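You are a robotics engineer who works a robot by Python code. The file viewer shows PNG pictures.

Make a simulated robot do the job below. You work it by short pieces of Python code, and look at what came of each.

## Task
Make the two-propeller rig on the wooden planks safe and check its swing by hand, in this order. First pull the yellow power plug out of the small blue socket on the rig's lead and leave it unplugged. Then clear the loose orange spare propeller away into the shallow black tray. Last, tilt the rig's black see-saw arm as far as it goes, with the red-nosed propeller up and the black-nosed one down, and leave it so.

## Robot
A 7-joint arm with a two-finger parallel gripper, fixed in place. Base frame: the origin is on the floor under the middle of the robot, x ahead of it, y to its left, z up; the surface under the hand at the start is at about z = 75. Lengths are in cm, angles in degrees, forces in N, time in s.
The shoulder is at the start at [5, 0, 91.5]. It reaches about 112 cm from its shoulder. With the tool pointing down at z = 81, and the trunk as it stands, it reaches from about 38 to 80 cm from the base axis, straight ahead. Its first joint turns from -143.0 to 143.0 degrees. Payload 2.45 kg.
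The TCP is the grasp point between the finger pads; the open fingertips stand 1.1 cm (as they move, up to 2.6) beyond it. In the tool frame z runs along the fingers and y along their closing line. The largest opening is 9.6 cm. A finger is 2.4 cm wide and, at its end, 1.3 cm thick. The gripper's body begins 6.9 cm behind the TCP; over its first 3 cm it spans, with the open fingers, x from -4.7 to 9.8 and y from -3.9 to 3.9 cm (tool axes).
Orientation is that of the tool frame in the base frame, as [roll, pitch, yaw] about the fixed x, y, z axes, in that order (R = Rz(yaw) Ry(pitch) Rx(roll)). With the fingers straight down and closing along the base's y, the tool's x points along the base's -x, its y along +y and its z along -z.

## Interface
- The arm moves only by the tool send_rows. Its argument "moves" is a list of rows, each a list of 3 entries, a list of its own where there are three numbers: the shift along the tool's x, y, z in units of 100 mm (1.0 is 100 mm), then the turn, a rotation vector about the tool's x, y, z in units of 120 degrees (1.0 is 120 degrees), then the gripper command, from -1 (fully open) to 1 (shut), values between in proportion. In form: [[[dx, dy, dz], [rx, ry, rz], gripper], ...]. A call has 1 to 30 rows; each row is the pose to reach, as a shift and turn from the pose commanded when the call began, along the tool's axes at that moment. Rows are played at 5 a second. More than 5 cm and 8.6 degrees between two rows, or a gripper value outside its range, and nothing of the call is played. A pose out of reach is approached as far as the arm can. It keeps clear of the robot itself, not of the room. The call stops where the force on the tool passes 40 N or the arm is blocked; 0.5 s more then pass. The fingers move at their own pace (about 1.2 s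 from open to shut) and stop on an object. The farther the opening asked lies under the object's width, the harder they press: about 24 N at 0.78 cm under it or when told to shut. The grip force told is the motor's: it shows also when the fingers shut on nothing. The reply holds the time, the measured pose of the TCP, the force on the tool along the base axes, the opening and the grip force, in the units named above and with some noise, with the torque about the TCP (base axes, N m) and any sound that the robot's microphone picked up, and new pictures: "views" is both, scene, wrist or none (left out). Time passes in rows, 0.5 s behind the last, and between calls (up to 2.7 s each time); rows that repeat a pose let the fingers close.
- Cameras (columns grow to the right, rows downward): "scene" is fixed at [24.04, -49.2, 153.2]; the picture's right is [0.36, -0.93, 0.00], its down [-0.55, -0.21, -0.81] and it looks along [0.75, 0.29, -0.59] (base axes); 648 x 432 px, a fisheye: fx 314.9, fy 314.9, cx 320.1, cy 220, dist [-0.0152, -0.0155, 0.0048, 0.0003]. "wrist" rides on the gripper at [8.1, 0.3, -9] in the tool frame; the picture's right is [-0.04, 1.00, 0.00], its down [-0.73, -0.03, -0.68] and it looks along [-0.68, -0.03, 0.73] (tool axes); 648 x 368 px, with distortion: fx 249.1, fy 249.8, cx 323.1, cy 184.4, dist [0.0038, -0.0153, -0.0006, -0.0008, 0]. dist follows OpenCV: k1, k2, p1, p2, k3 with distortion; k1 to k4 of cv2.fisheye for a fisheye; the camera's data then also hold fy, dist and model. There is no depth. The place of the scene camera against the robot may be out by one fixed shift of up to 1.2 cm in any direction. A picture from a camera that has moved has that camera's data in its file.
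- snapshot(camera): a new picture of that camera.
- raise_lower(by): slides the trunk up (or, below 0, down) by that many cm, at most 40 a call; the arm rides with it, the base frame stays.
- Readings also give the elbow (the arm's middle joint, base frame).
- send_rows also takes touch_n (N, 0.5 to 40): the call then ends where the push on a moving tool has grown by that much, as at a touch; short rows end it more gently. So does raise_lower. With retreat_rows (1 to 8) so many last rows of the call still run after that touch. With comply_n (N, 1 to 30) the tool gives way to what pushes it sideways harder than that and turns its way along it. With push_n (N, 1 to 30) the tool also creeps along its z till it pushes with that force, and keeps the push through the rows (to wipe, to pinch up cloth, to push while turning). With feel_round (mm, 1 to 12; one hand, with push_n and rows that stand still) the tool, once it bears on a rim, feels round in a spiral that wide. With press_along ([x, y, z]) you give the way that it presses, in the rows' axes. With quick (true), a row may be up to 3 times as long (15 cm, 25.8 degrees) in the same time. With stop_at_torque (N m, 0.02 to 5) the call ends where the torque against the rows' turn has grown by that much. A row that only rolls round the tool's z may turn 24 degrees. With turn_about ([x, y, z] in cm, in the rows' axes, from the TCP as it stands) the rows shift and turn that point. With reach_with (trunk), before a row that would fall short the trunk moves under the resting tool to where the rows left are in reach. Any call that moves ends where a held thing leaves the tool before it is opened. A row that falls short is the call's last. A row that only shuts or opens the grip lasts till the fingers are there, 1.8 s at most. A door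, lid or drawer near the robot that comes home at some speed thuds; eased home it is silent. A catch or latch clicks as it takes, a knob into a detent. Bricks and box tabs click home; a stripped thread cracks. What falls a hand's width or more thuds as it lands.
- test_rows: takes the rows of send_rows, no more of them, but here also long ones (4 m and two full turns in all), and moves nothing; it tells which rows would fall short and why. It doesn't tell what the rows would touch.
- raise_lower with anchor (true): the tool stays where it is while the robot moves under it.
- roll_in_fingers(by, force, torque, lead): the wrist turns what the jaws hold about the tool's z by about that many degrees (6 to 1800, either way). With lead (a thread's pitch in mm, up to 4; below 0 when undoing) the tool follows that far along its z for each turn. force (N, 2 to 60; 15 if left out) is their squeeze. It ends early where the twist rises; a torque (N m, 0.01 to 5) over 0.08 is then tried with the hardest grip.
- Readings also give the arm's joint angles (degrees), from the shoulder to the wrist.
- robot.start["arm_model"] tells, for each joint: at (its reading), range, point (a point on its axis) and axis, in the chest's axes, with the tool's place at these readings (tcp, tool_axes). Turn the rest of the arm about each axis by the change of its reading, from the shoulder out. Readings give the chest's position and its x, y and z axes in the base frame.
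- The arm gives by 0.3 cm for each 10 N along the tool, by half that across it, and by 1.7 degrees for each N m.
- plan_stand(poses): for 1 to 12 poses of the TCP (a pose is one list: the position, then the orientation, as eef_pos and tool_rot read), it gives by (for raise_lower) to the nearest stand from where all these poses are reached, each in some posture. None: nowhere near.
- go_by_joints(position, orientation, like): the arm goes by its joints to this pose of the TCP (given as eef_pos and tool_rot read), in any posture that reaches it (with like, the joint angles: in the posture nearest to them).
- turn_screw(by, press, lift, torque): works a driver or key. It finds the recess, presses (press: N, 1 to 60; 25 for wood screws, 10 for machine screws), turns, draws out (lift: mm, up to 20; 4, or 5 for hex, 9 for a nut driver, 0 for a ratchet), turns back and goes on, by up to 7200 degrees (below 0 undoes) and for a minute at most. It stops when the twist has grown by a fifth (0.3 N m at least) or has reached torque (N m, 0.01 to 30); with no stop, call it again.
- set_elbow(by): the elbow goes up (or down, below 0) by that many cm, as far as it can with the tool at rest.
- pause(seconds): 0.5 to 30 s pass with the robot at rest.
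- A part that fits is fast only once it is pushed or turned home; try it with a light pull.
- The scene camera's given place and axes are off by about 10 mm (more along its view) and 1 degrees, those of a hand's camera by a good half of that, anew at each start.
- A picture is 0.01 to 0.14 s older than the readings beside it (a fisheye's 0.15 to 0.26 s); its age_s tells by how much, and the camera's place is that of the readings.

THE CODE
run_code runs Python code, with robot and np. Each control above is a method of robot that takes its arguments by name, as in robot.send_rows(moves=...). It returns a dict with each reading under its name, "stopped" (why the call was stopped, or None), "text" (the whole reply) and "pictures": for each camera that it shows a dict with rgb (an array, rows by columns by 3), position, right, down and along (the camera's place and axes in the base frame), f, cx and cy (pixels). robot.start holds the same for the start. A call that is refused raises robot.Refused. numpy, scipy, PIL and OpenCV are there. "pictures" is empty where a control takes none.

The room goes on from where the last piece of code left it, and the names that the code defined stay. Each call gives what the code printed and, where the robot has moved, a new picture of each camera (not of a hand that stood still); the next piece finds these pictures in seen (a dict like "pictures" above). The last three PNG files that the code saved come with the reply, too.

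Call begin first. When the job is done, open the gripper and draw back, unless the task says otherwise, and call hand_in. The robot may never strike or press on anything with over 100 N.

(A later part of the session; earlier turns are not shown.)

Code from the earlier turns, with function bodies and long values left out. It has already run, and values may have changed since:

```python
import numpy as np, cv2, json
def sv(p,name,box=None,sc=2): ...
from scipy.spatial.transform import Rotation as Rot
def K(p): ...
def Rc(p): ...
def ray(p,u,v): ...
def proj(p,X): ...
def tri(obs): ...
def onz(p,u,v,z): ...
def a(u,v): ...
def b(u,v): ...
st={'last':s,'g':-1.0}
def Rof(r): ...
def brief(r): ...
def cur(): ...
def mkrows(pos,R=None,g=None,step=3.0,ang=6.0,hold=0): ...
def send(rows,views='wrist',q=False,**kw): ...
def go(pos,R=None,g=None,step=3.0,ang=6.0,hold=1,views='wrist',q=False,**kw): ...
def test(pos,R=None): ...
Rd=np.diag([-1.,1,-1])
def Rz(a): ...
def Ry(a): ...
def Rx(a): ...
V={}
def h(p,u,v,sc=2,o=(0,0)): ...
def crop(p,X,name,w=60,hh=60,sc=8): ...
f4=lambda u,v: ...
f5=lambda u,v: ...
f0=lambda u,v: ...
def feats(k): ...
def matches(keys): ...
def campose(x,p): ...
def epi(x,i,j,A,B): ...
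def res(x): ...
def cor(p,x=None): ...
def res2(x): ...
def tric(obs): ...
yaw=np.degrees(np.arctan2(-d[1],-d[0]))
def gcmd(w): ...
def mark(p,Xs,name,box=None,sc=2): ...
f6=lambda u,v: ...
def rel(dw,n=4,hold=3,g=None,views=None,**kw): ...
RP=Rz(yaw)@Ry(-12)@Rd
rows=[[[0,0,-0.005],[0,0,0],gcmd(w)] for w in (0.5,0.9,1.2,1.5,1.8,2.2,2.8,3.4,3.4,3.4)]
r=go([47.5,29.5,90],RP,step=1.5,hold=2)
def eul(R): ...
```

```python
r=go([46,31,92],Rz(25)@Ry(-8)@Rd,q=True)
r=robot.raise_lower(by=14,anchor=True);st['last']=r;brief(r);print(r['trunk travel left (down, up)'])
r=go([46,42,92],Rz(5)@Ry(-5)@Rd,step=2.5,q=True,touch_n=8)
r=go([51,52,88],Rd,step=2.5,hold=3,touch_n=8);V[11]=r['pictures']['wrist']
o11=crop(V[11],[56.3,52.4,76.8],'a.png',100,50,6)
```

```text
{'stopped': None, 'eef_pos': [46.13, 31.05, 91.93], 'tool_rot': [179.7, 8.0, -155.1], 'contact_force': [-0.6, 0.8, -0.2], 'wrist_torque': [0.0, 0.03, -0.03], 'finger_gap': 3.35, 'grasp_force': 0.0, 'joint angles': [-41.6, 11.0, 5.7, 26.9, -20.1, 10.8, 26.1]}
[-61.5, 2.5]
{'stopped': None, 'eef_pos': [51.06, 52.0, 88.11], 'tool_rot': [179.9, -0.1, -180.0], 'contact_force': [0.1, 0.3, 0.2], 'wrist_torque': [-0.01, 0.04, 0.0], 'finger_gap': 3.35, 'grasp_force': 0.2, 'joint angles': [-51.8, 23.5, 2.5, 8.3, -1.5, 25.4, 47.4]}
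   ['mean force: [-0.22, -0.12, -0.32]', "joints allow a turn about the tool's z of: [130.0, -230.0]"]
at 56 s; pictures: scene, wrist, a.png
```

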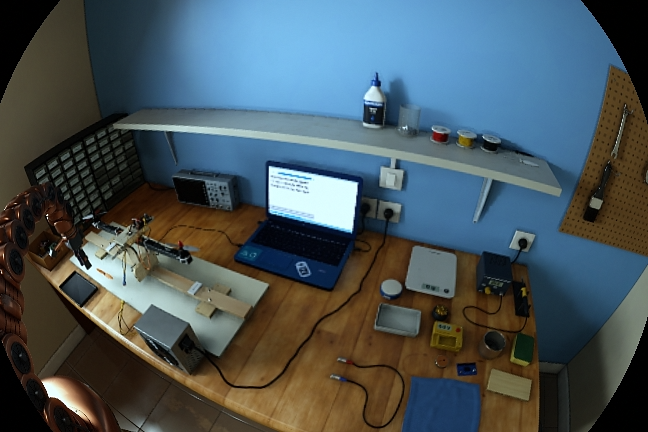

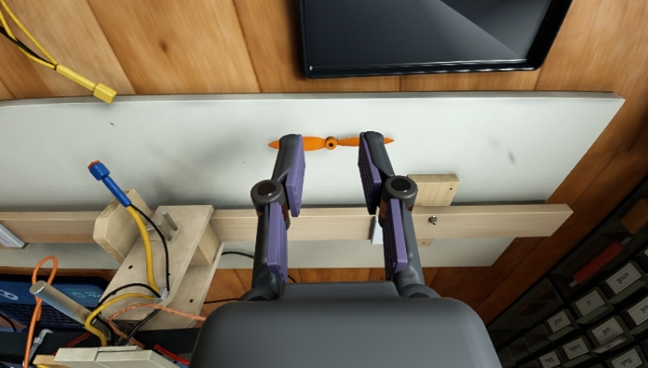

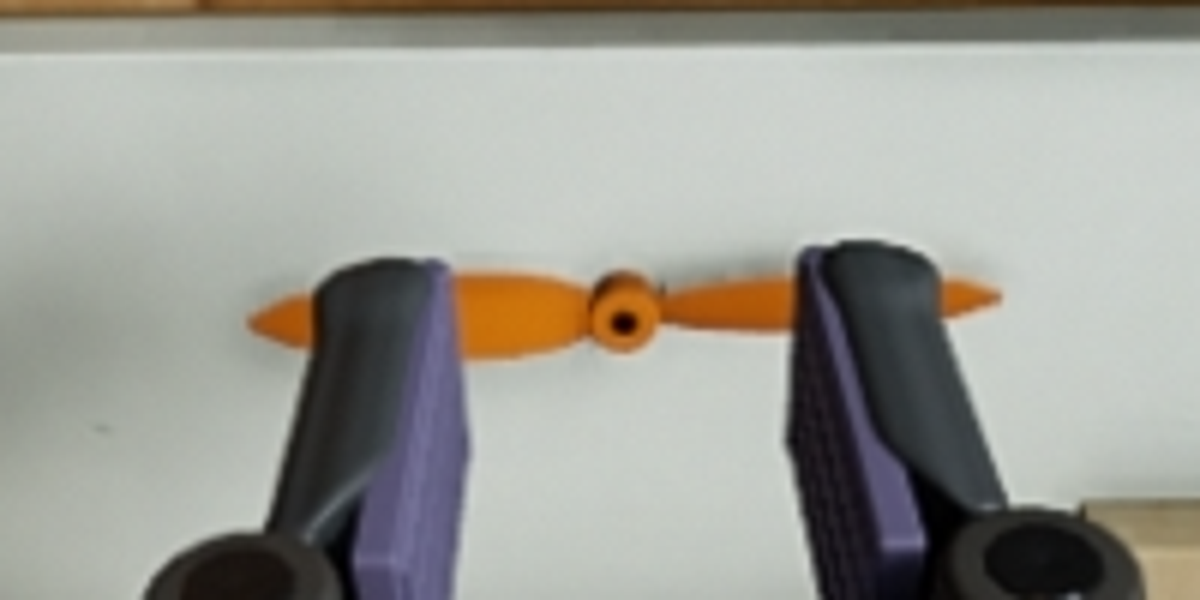

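```python
f11=lambda u,v:h(V[11],u,v,6,o11)
for n,uv in (('hub',(624,321)),('a',(247,322)),('b',(1003,296))): print(n,onz(cor(V[11]),*f11(*uv)[1:],76.9 if n=='hub' else 76.6))
RQ=Rz(-90)@Rd
r=go([51,53,88],RQ,g=gcmd(3.4),q=True,touch_n=8)
test([56.3,52.4,78.8],RQ)
r=go([56.2,53,85],RQ,step=1,hold=3,touch_n=5);V[12]=r['pictures']['wrist']
o12=crop(V[12],[56.3,52.4,76.8],'a.png',70,90,5)
```

```text
hub [56.56 52.17 76.9 ]
a [56.5  45.72 76.6 ]
b [56.54 58.63 76.6 ]
every row is in reach
{'stopped': None, 'eef_pos': [56.15, 53.01, 85.1], 'tool_rot': [179.9, -0.1, 90.1], 'contact_force': [-0.1, 0.0, -0.1], 'wrist_torque': [-0.03, -0.02, -0.01], 'finger_gap': 3.35, 'grasp_force': 0.1, 'joint angles': [-62.4, 30.7, 11.2, -2.4, 0.7, 32.5, 130.0]}
   ['mean force: [-0.03, -0.02, 0.17]', "joints allow a turn about the tool's z of: [40.0, -310.0]"]
at 62 s; pictures: scene, wrist, a.png
```

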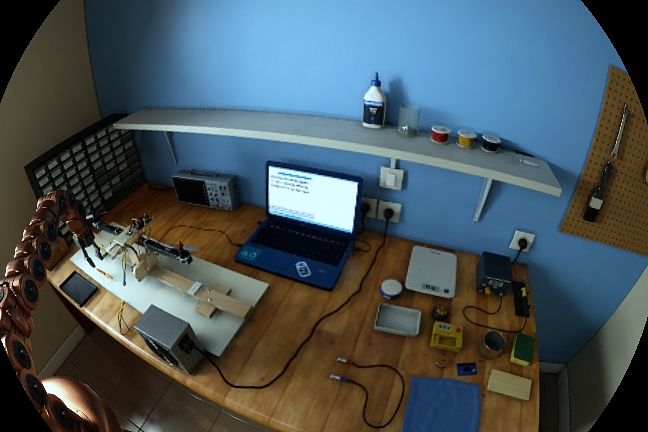

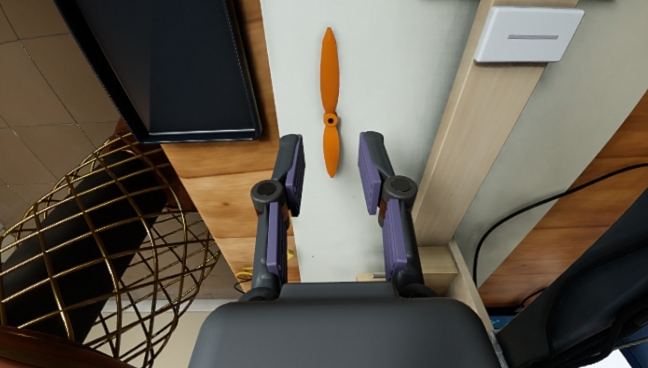

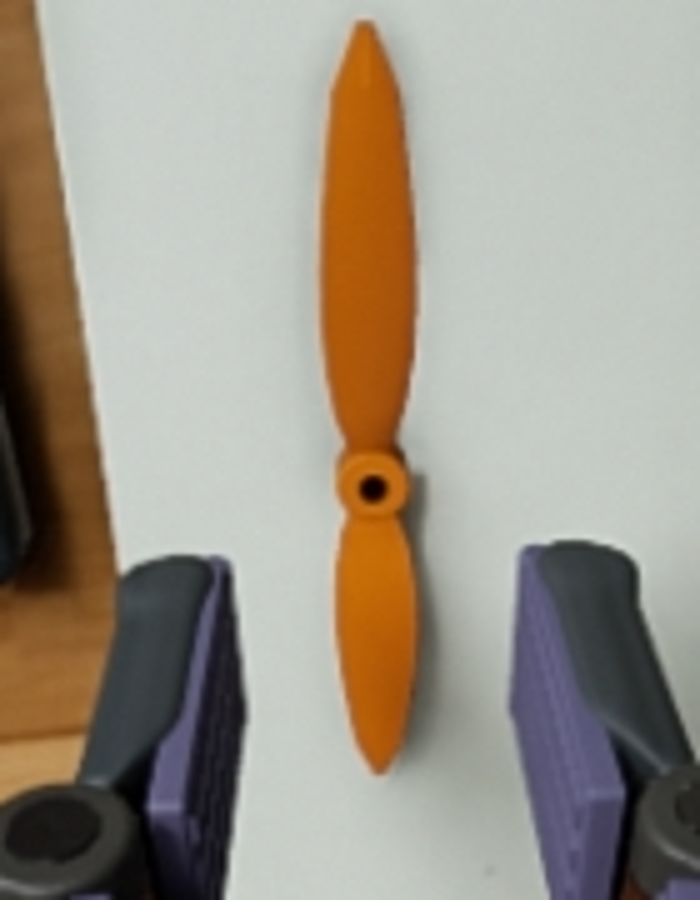

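```python
f12=lambda u,v:h(V[12],u,v,5,o12)
H=tric([f11(624,321),f12(372,488)]);print(H,tric([f11(247,322),f12(380,773)]),tric([f11(1003,296),f12(365,20)]))
H=H[0]
r=go([H[0],H[1],80.2],RQ,g=gcmd(2.6),step=1,hold=3,touch_n=4);V[13]=r['pictures']['wrist']
mark(V[13],[H],'a.png',(260,30,400,240),5)
```

```text
(array([56.08, 52.22, 77.51]), [0.08, 0.08]) (array([56.13, 45.9 , 77.05]), [0.08, 0.08]) (array([56.1 , 58.48, 77.22]), [0.06, 0.06])
{'stopped': None, 'eef_pos': [56.22, 52.25, 80.26], 'tool_rot': [179.9, 0.1, 89.8], 'contact_force': [0.7, 0.3, -0.5], 'wrist_torque': [0.02, 0.04, -0.02], 'finger_gap': 2.63, 'grasp_force': 0.0, 'joint angles': [-64.1, 32.0, 12.7, -1.6, 2.5, 30.2, 129.2]}
   ['mean force: [0.07, 0.14, 0.07]', "joints allow a turn about the tool's z of: [40.0, -310.0]"]
at 65 s; pictures: scene, wrist, a.png
```

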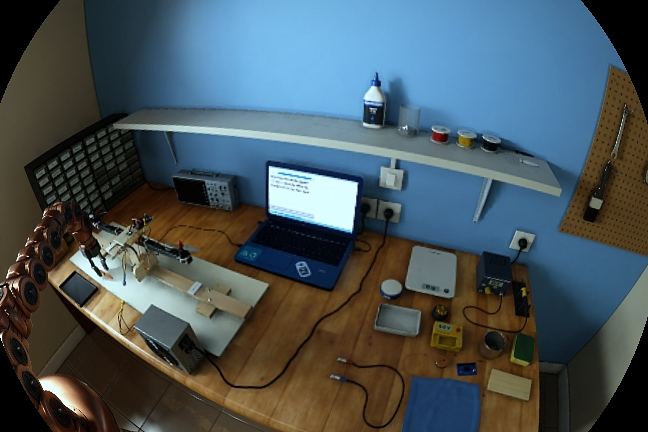

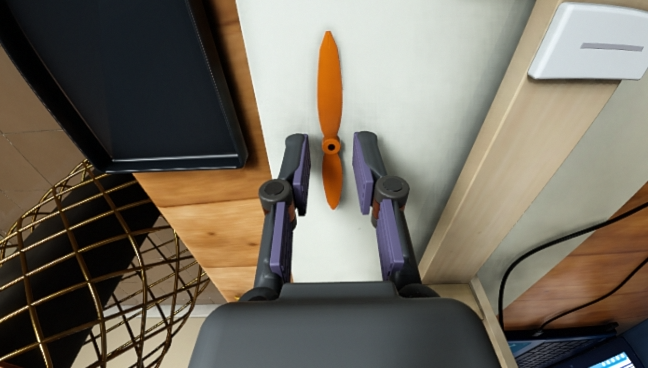

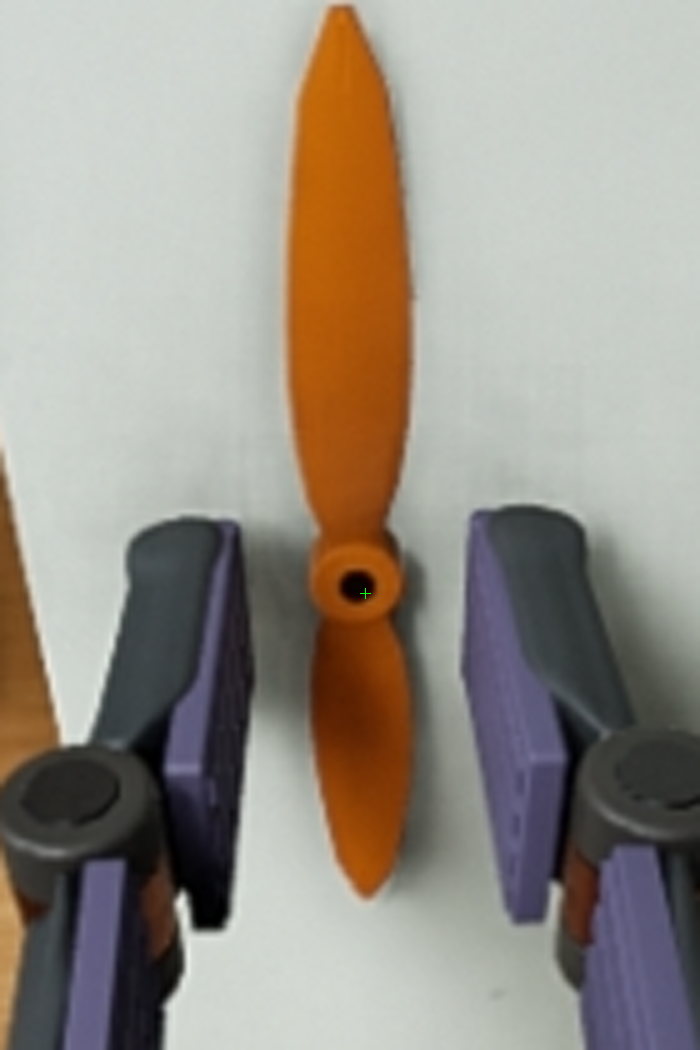

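```python
r=rel([0,0.05,-2.0],n=10,hold=2,touch_n=2.5,views='wrist')
print(r['eef_pos'])
sv(r['pictures']['wrist'],'a.png',(260,30,400,240),5)
```

```text
{'stopped': "stopped in row 7: the force on the tool changed by as much as was asked; the commanded pose now lies on the row's line, as far along as the tool got", 'eef_pos': [56.14, 52.26, 79.1], 'tool_rot': [179.9, 0.1, 89.8], 'contact_force': [-0.3, 0.0, 2.1], 'wrist_torque': [0.04, 0.01, 0.0], 'finger_gap': 2.63, 'grasp_force': 0.2, 'joint angles': [-64.0, 32.3, 12.6, -1.4, 2.8, 29.8, 129.3]}
   ["joints allow a turn about the tool's z of: [40.0, -310.0]", "stopped in row 7: the force on the tool changed by as much as was asked; the commanded pose now lies on the row's line, as far along as the tool got"]
[56.14, 52.26, 79.1]
at 67 s; pictures: scene, wrist, a.png
```

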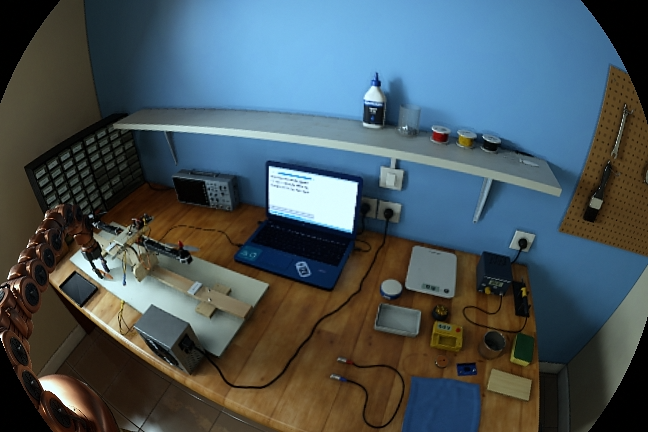

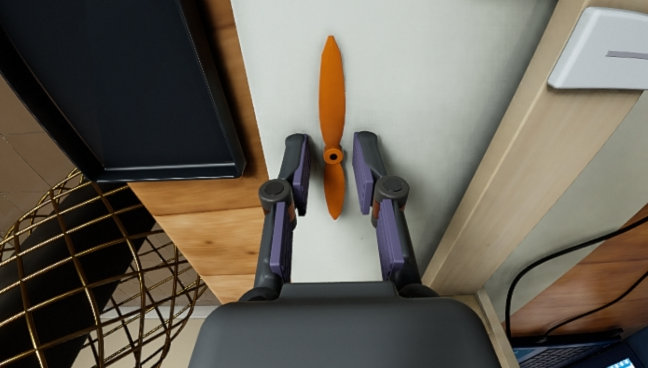

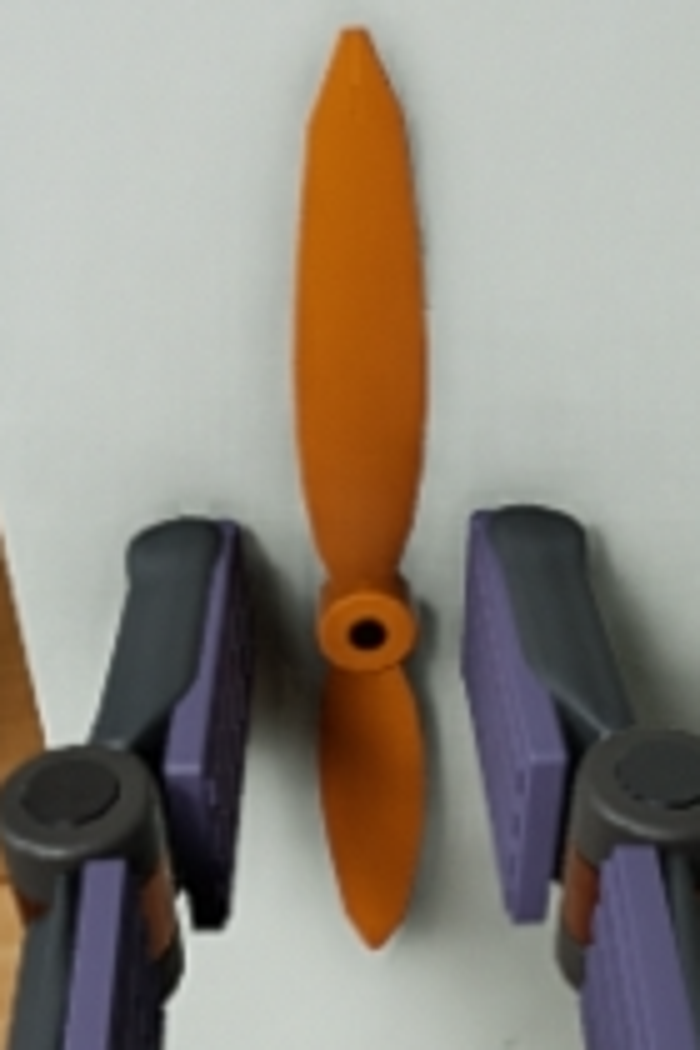

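```python
rows=[[[0,0.006,-0.02],[0,0,0],gcmd(w)] for w in (2.6,2.6,2.2,1.8,1.5,1.2,0.9,0.6,0.55,0.55,0.55)]
r=send(rows)
sv(r['pictures']['wrist'],'a.png',(260,30,400,240),5)
r=rel([0,0,3],n=6,views='wrist')
sv(r['pictures']['wrist'],'b.png',(260,30,400,240),5)
```

```text
{'stopped': None, 'eef_pos': [56.09, 52.35, 79.36], 'tool_rot': [179.9, 0.2, 89.8], 'contact_force': [0.0, 0.5, 0.1], 'wrist_torque': [0.0, -0.01, 0.03], 'finger_gap': 1.19, 'grasp_force': 14.4, 'joint angles': [-63.8, 32.3, 12.5, -1.5, 2.7, 29.9, 129.3]}
   ['mean force: [0.13, -0.26, 0.18]', "joints allow a turn about the tool's z of: [40.0, -310.0]"]
{'stopped': None, 'eef_pos': [56.09, 52.26, 82.33], 'tool_rot': [179.9, 0.2, 89.8], 'contact_force': [-1.0, 0.5, 0.3], 'wrist_torque': [0.0, 0.0, -0.03], 'finger_gap': 1.19, 'grasp_force': 14.4, 'joint angles': [-64.1, 31.3, 12.6, -1.3, 1.5, 30.6, 129.3]}
   ['mean force: [-0.34, 0.16, 0.52]', "joints allow a turn about the tool's z of: [40.0, -310.0]"]
at 72 s; pictures: scene, wrist, a.png, b.png
```

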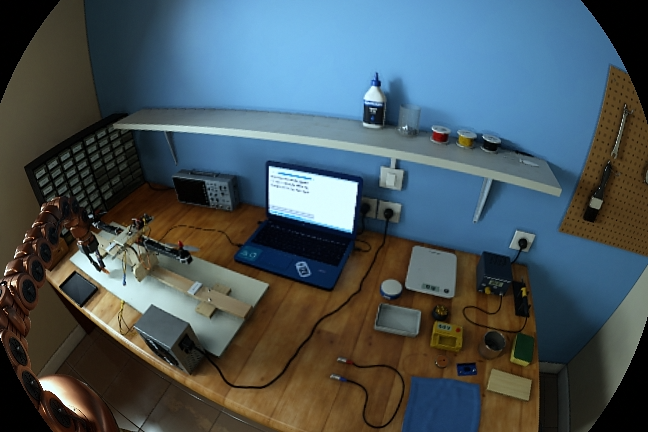

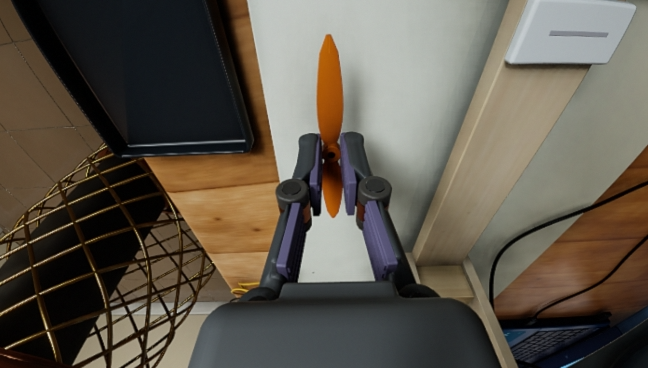

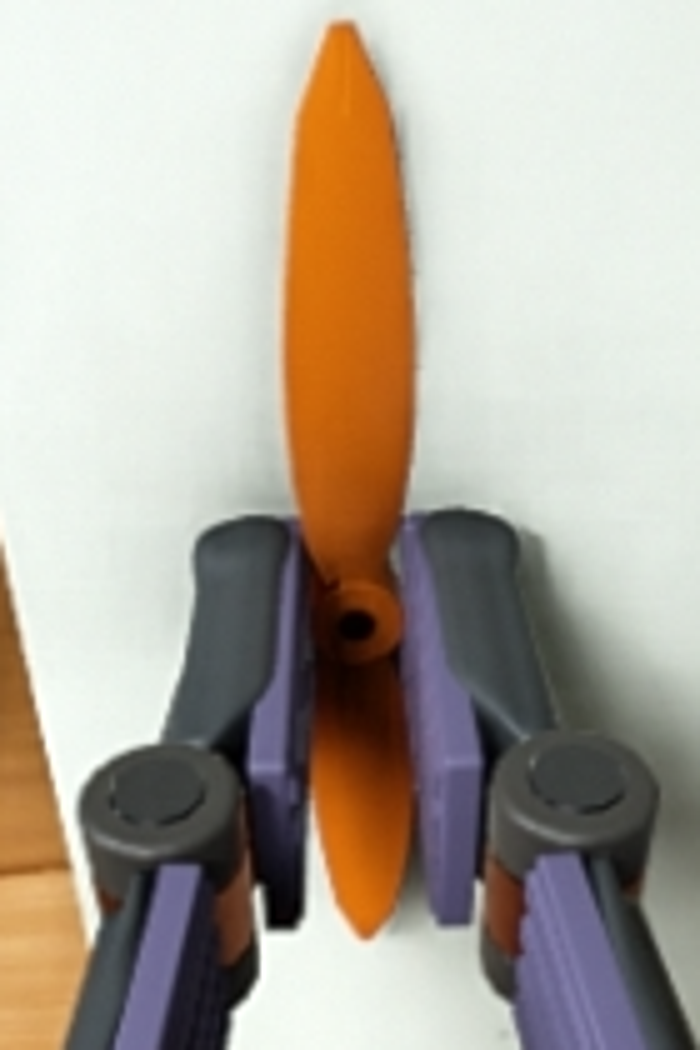

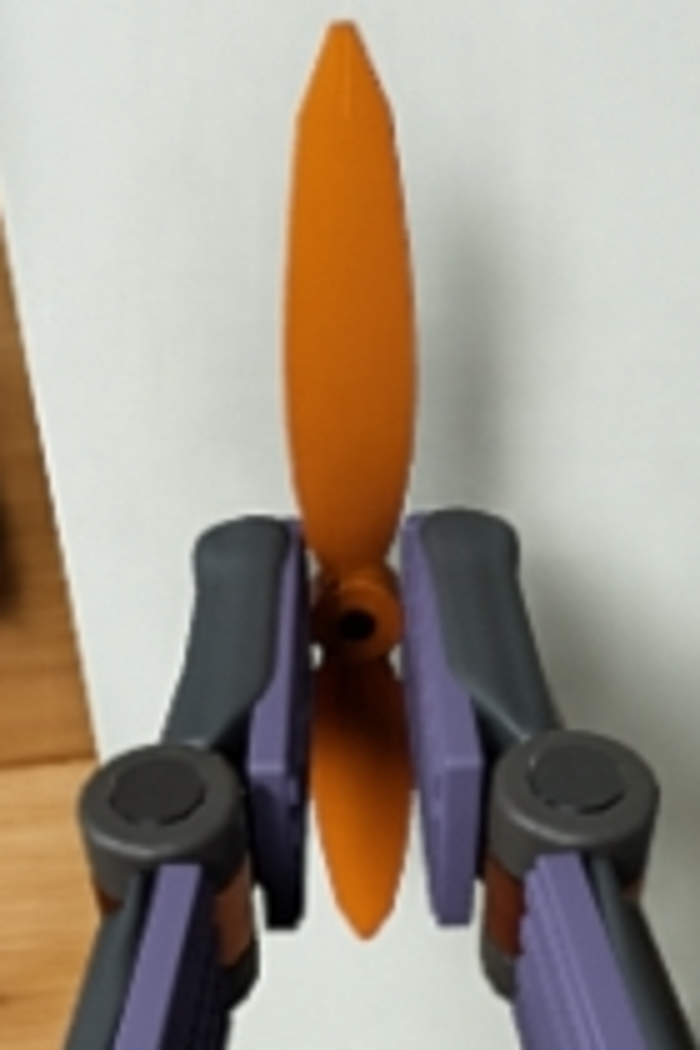

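```python
r=go([52,55,84],RQ,step=1.5,hold=0,q=True,touch_n=6)
r=go([44.6,60.2,83],RQ,step=1.5,hold=3,touch_n=6);V[14]=r['pictures']['wrist']
sv(V[14],'a.png',None,2)
```

```text
{'stopped': None, 'eef_pos': [44.34, 60.1, 83.19], 'tool_rot': [180.0, 0.0, 90.0], 'contact_force': [0.1, 0.4, -0.2], 'wrist_torque': [-0.01, 0.01, 0.0], 'finger_gap': 1.19, 'grasp_force': 15.1, 'joint angles': [-72.9, 28.2, 11.1, 3.2, -2.1, 27.4, 141.1]}
   ['mean force: [-0.2, 0.26, 0.08]', "joints allow a turn about the tool's z of: [30.0, -320.0]"]
at 79 s; pictures: scene, wrist, a.png
```

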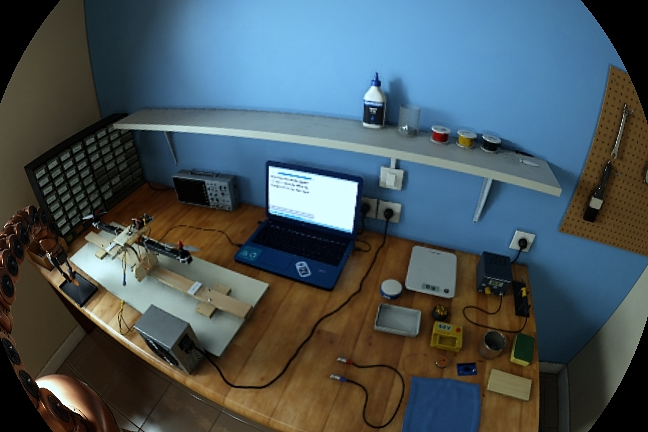

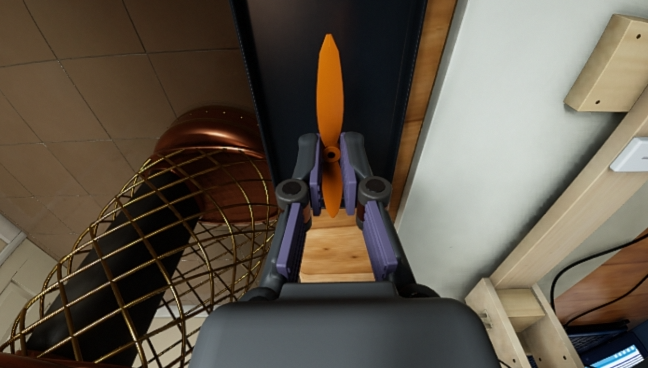

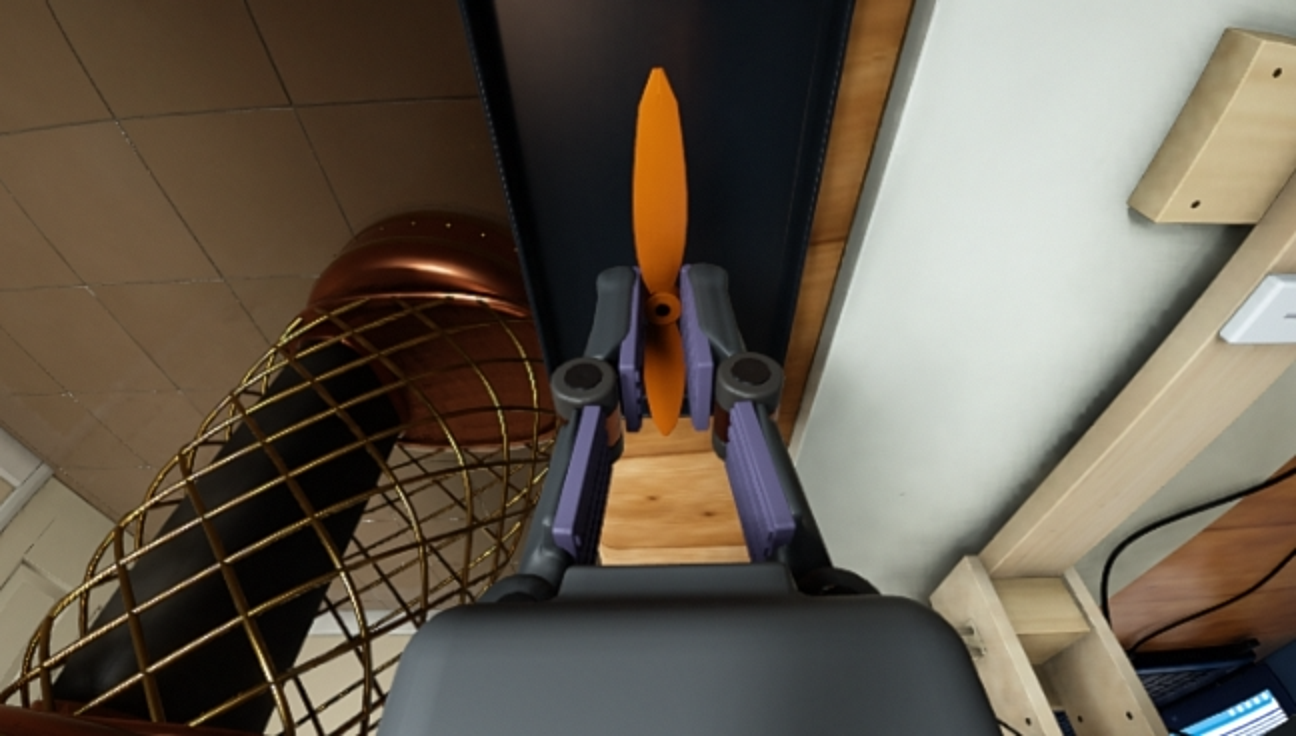

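```python
r=go([44.6,60.1,79.5],RQ,step=.8,hold=2,touch_n=3,q=True);print(r['stopped'],r['eef_pos'])
if not r['stopped']: r=go([44.6,60.1,77.3],RQ,step=.2,hold=2,touch_n=2.5)
```

```text
None [44.83, 60.28, 79.52]
{'stopped': "stopped in row 9: the force on the tool changed by as much as was asked; the commanded pose now lies on the row's line, as far along as the tool got", 'eef_pos': [44.69, 60.19, 78.17], 'tool_rot': [180.0, 0.0, 89.9], 'contact_force': [0.6, 0.4, 1.5], 'wrist_torque': [-0.01, 0.01, 0.02], 'finger_gap': 1.19, 'grasp_force': 14.6, 'joint angles': [-71.9, 30.3, 10.5, 2.3, 0.3, 26.7, 140.9]}
   ["joints allow a turn about the tool's z of: [30.0, -320.0]", "stopped in row 9: the force on the tool changed by as much as was asked; the commanded pose now lies on the row's line, as far along as the tool got"]
at 83 s; pictures: scene, wrist
```

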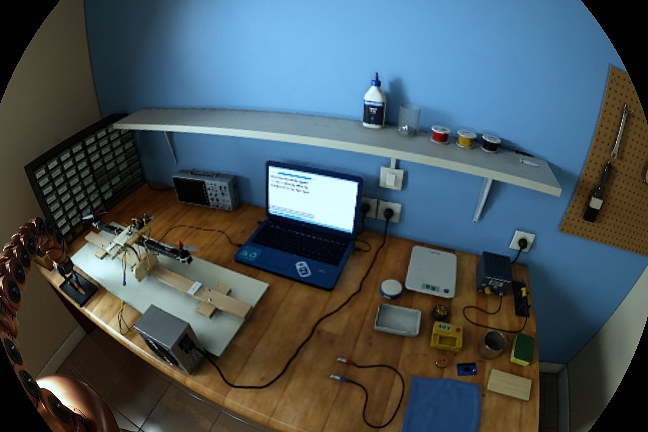

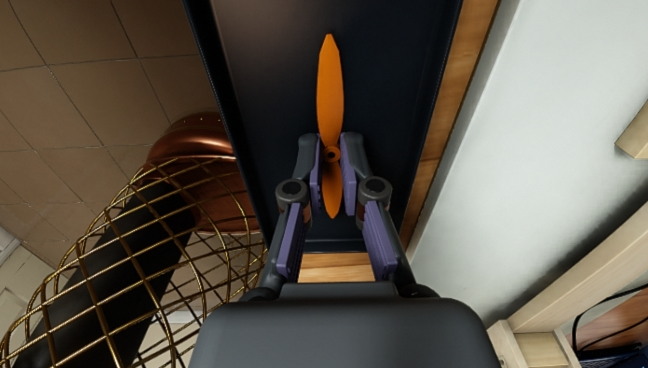

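```python
rows=[[[0,0,-0.004],[0,0,0],gcmd(w)] for w in (0.9,1.2,1.5,1.9,2.4,3,3,3)]
r=send(rows,q=True)
r=go([44.6,59,88],RQ,step=1.5,hold=2);sv(r['pictures']['wrist'],'a.png',None,1.5)
r=go([44,50,96],Rz(-20)@Ry(-10)@Rd,q=True,touch_n=8)
r=go([49,50,103],Rz(0)@Ry(-15)@Rd,g=-1,hold=3,touch_n=8);V[15]=r['pictures']['wrist'];sv(V[15],'b.png',None,2)
```

```text
{'stopped': None, 'eef_pos': [44.53, 58.7, 87.81], 'tool_rot': [179.9, 0.1, 89.9], 'contact_force': [-0.8, -1.0, 0.2], 'wrist_torque': [0.03, 0.01, -0.01], 'finger_gap': 2.96, 'grasp_force': 0.0, 'joint angles': [-72.1, 25.5, 11.0, 5.1, -5.1, 27.4, 141.4]}
   ['mean force: [-0.09, -0.21, 0.68]', "joints allow a turn about the tool's z of: [30.0, -330.0]"]
{'stopped': None, 'eef_pos': [48.66, 49.93, 102.96], 'tool_rot': [-179.4, 14.9, -179.6], 'contact_force': [0.5, 0.3, -0.8], 'wrist_torque': [-0.03, -0.02, 0.02], 'finger_gap': 9.6, 'grasp_force': 0.1, 'joint angles': [-58.6, 16.0, 3.3, 13.9, -17.8, 22.9, 58.4]}
   ['mean force: [0.11, -0.06, -0.22]', "joints allow a turn about the tool's z of: [110.0, -230.0]"]
at 97 s; pictures: scene, wrist, a.png, b.png
```

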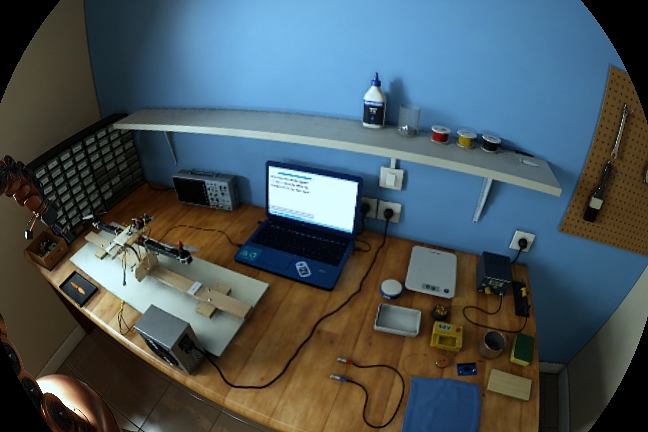

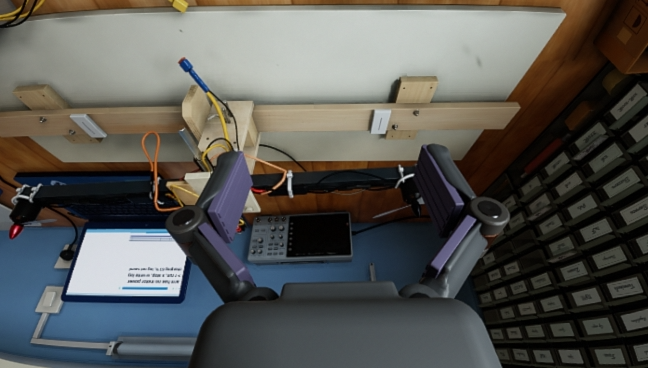

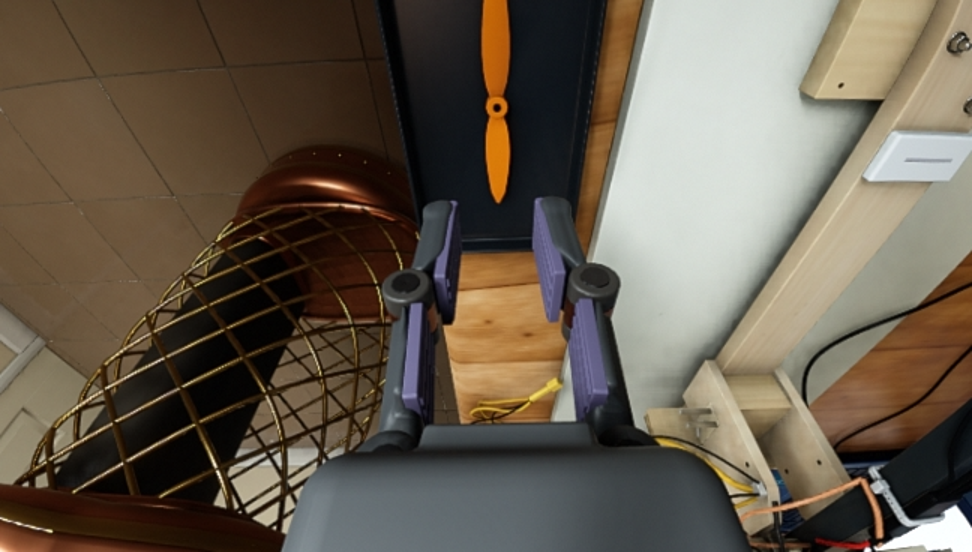

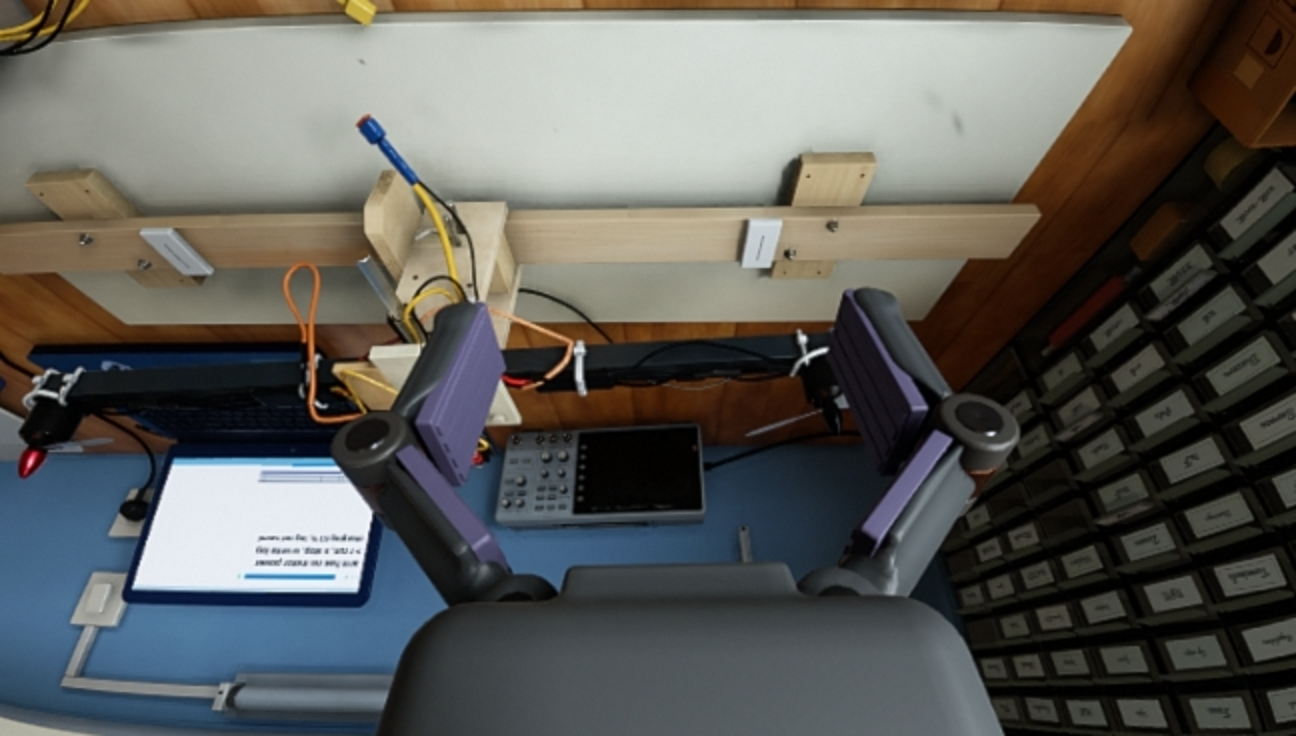

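```python
RA=Rz(0)@Ry(-25)@Rd
test([56,50,100],RA)
r=go([55,50,100],RA,step=1.5,hold=3,touch_n=6);V[16]=r['pictures']['wrist'];sv(V[16],'a.png',(170,90,490,260),4)
sv(V[15],'b.png',(170,90,490,260),4)
sv(V[2],'c.png',(170,90,490,260),4)
```

```text
every row is in reach
{'stopped': None, 'eef_pos': [55.26, 49.89, 100.31], 'tool_rot': [179.8, 25.0, -180.0], 'contact_force': [0.7, -0.4, 0.5], 'wrist_torque': [-0.02, 0.01, 0.04], 'finger_gap': 9.6, 'grasp_force': 0.1, 'joint angles': [-52.9, 17.4, 0.1, 14.2, -23.6, 19.1, 63.0]}
   ['mean force: [0.34, 0.08, -0.03]', "joints allow a turn about the tool's z of: [110.0, -230.0]"]
at 100 s; pictures: scene, wrist, a.png, b.png, c.png
```

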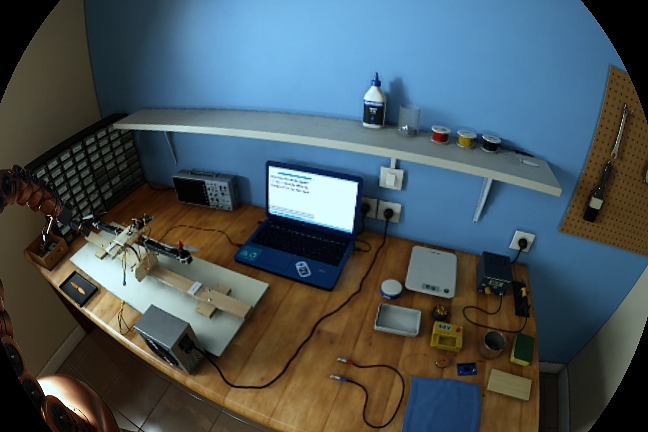

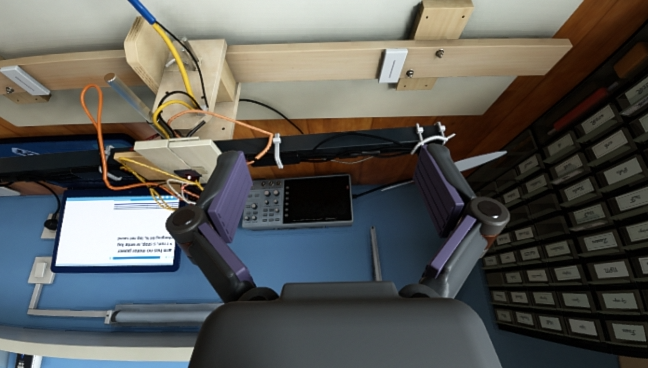

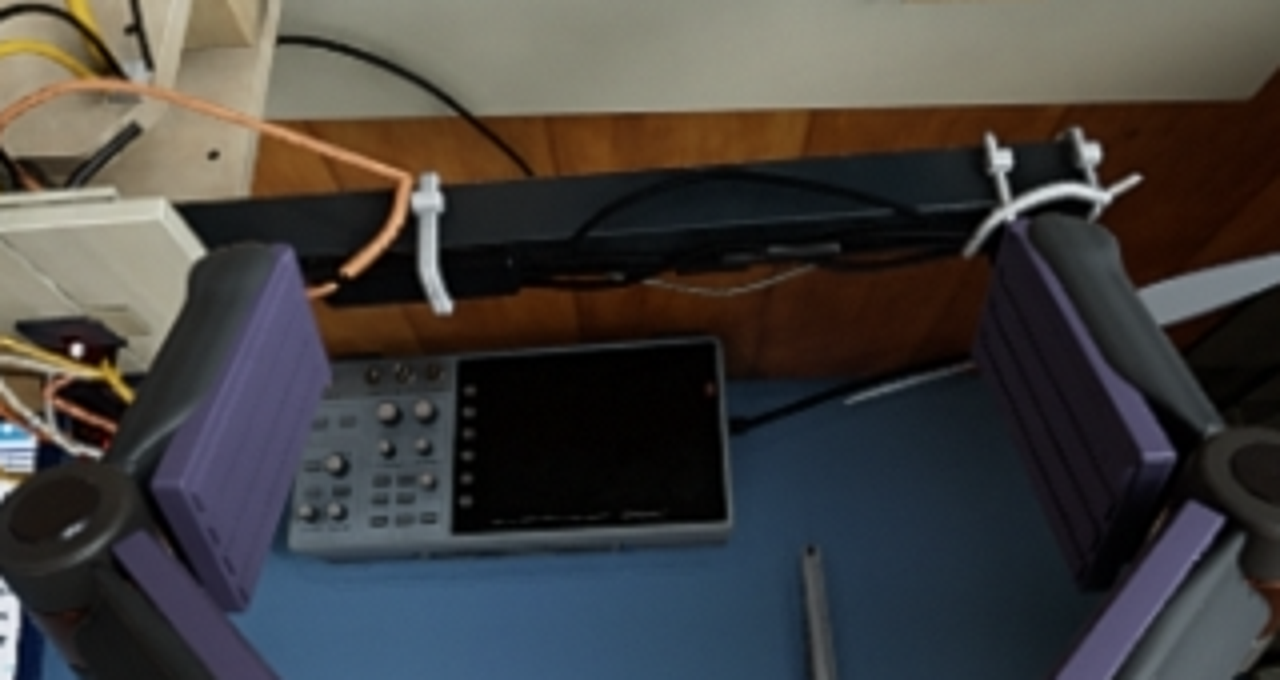

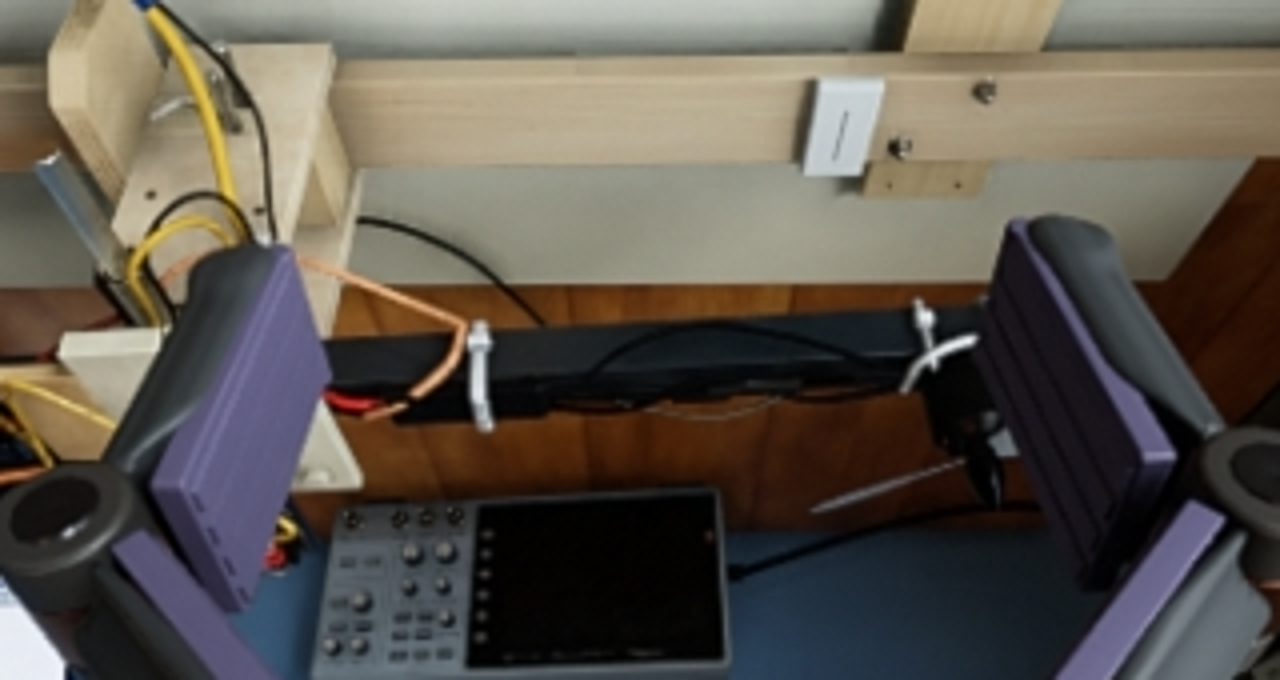

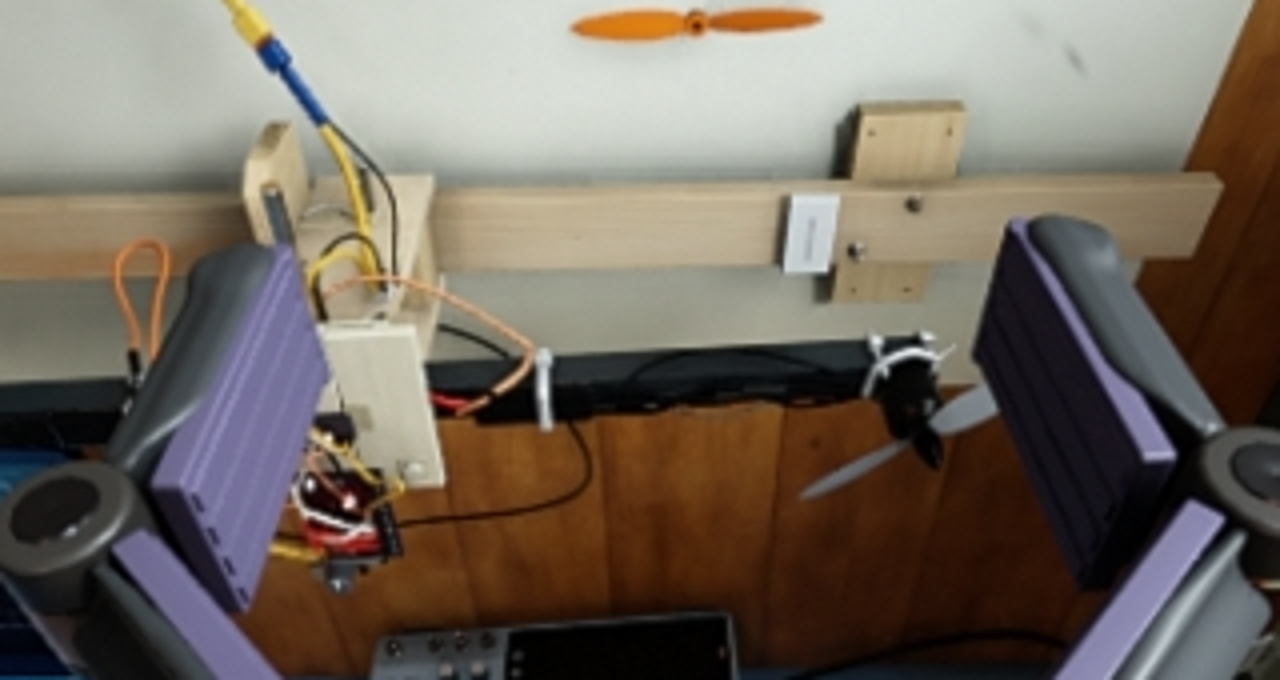

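```python
A_=lambda u,v:h(V[16],u,v,4,(170,90));B_=lambda u,v:h(V[15],u,v,4,(170,90));C_=lambda u,v:h(V[2],u,v,4,(170,90))
for n,x in [('tie knot',[A_(428,200),B_(480,342),C_(544,360)]),('tie top back',[A_(444,312),B_(486,429),C_(546,428)]),('tie2 knot',[A_(1000,158),B_(925,318),C_(876,347)]),('tie3 knot',[A_(1088,152),C_(926,343)]),('blade tip',[A_(845,403),B_(810,512),C_(800,498)]),('nose',[B_(997,507),C_(937,468)]),('esc end',[A_(520,292),B_(548,413),C_(592,418)]),('board c',[B_(362,487),C_(444,485)]),('board c2',[A_(163,198),C_(415,325)]),('pad',[B_(884,79),C_(840,196)]),('pad2',[B_(803,175),C_(783,272)]),('rod',[B_(50,162),C_(271,190)])]:
    print(n,tric(x))
def onx(p,u,v,x):
    o,d=ray(cor(p),u,v); return (o+d*(x-o[0])/d[0]).round(2)
for x in (65.5,66,66.5):
    print(x,'bottom',onx(*A_(660,168),x),onx(*B_(660,323),x),onx(*C_(660,351),x),'top',onx(*A_(660,233),x),onx(*B_(660,371),x),onx(*C_(660,383),x))
```

```text
tie knot (array([65.69, 44.42, 91.05]), [0.02, 0.1, 0.1])
tie top back (array([67.89, 44.46, 93.27]), [0.06, 0.11, 0.06])
tie2 knot (array([66.76, 60.14, 89.73]), [0.07, 0.06, 0.04])
tie3 knot (array([66.44, 62.42, 89.93]), [0.07, 0.07])
blade tip (array([71.06, 56.03, 95.24]), [0.04, 0.09, 0.07])
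nose (array([67.67, 61.46, 96.67]), [0.0, 0.0])
esc end (array([67.93, 46.59, 92.68]), [0.08, 0.1, 0.03])
board c (array([70.83, 39.39, 93.92]), [0.06, 0.06])
board c2 (array([61.25, 39.68, 93.62]), [0.04, 0.04])
pad (array([65.73, 60.19, 78.4 ]), [0.06, 0.06])
pad2 (array([69.63, 57.19, 79.89]), [0.03, 0.03])
rod (array([55.53, 34.92, 92.15]), [0.06, 0.06])
65.5 bottom [65.5  50.65 90.48] [65.5  50.57 90.51] [65.5  49.85 90.96] top [65.5  50.56 92.46] [65.5  50.51 92.47] [65.5  49.77 93.09]
66 bottom [66.   50.67 90.14] [66.   50.58 90.15] [66.   49.87 90.39] top [66.   50.58 92.17] [66.   50.52 92.15] [66.   49.78 92.56]
66.5 bottom [66.5  50.69 89.8 ] [66.5 50.6 89.8] [66.5  49.89 89.82] top [66.5  50.6  91.88] [66.5  50.53 91.83] [66.5  49.8  92.03]
at 100 s; pictures: none, as the robot has not moved
```

```python
RB=Rz(10)@Ry(-30)@Rd
tipoff=np.array([1.2,0,2.6])
def tcp_for(c,R=RB): return np.array(c)-R@tipoff
print(tcp_for([67.2,51,95]))
test(tcp_for([67.2,51,96]),RB);test(tcp_for([67.2,50.3,85]),RB)
r=go([58,50,101],RB,g=1,step=1,hold=4,q=True)
r=go(tcp_for([67.2,51,96]),RB,step=1,hold=3,touch_n=3);V[17]=r['pictures']['wrist'];sv(V[17],'a.png',(170,60,490,290),4)
```

```text
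[66.94319216 50.95471785 97.85166605]
every row is in reach
every row is in reach
{'stopped': None, 'eef_pos': [67.08, 50.98, 98.76], 'tool_rot': [179.8, 30.0, -170.2], 'contact_force': [0.3, -0.4, 0.7], 'wrist_torque': [0.0, -0.01, -0.01], 'finger_gap': 0.02, 'grasp_force': 13.8, 'joint angles': [-54.3, 22.3, 6.2, 7.8, -24.0, 19.0, 40.7]}
   ['mean force: [0.37, 0.37, 0.13]', "joints allow a turn about the tool's z of: [150.0, -220.0]"]
at 106 s; pictures: scene, wrist, a.png
```

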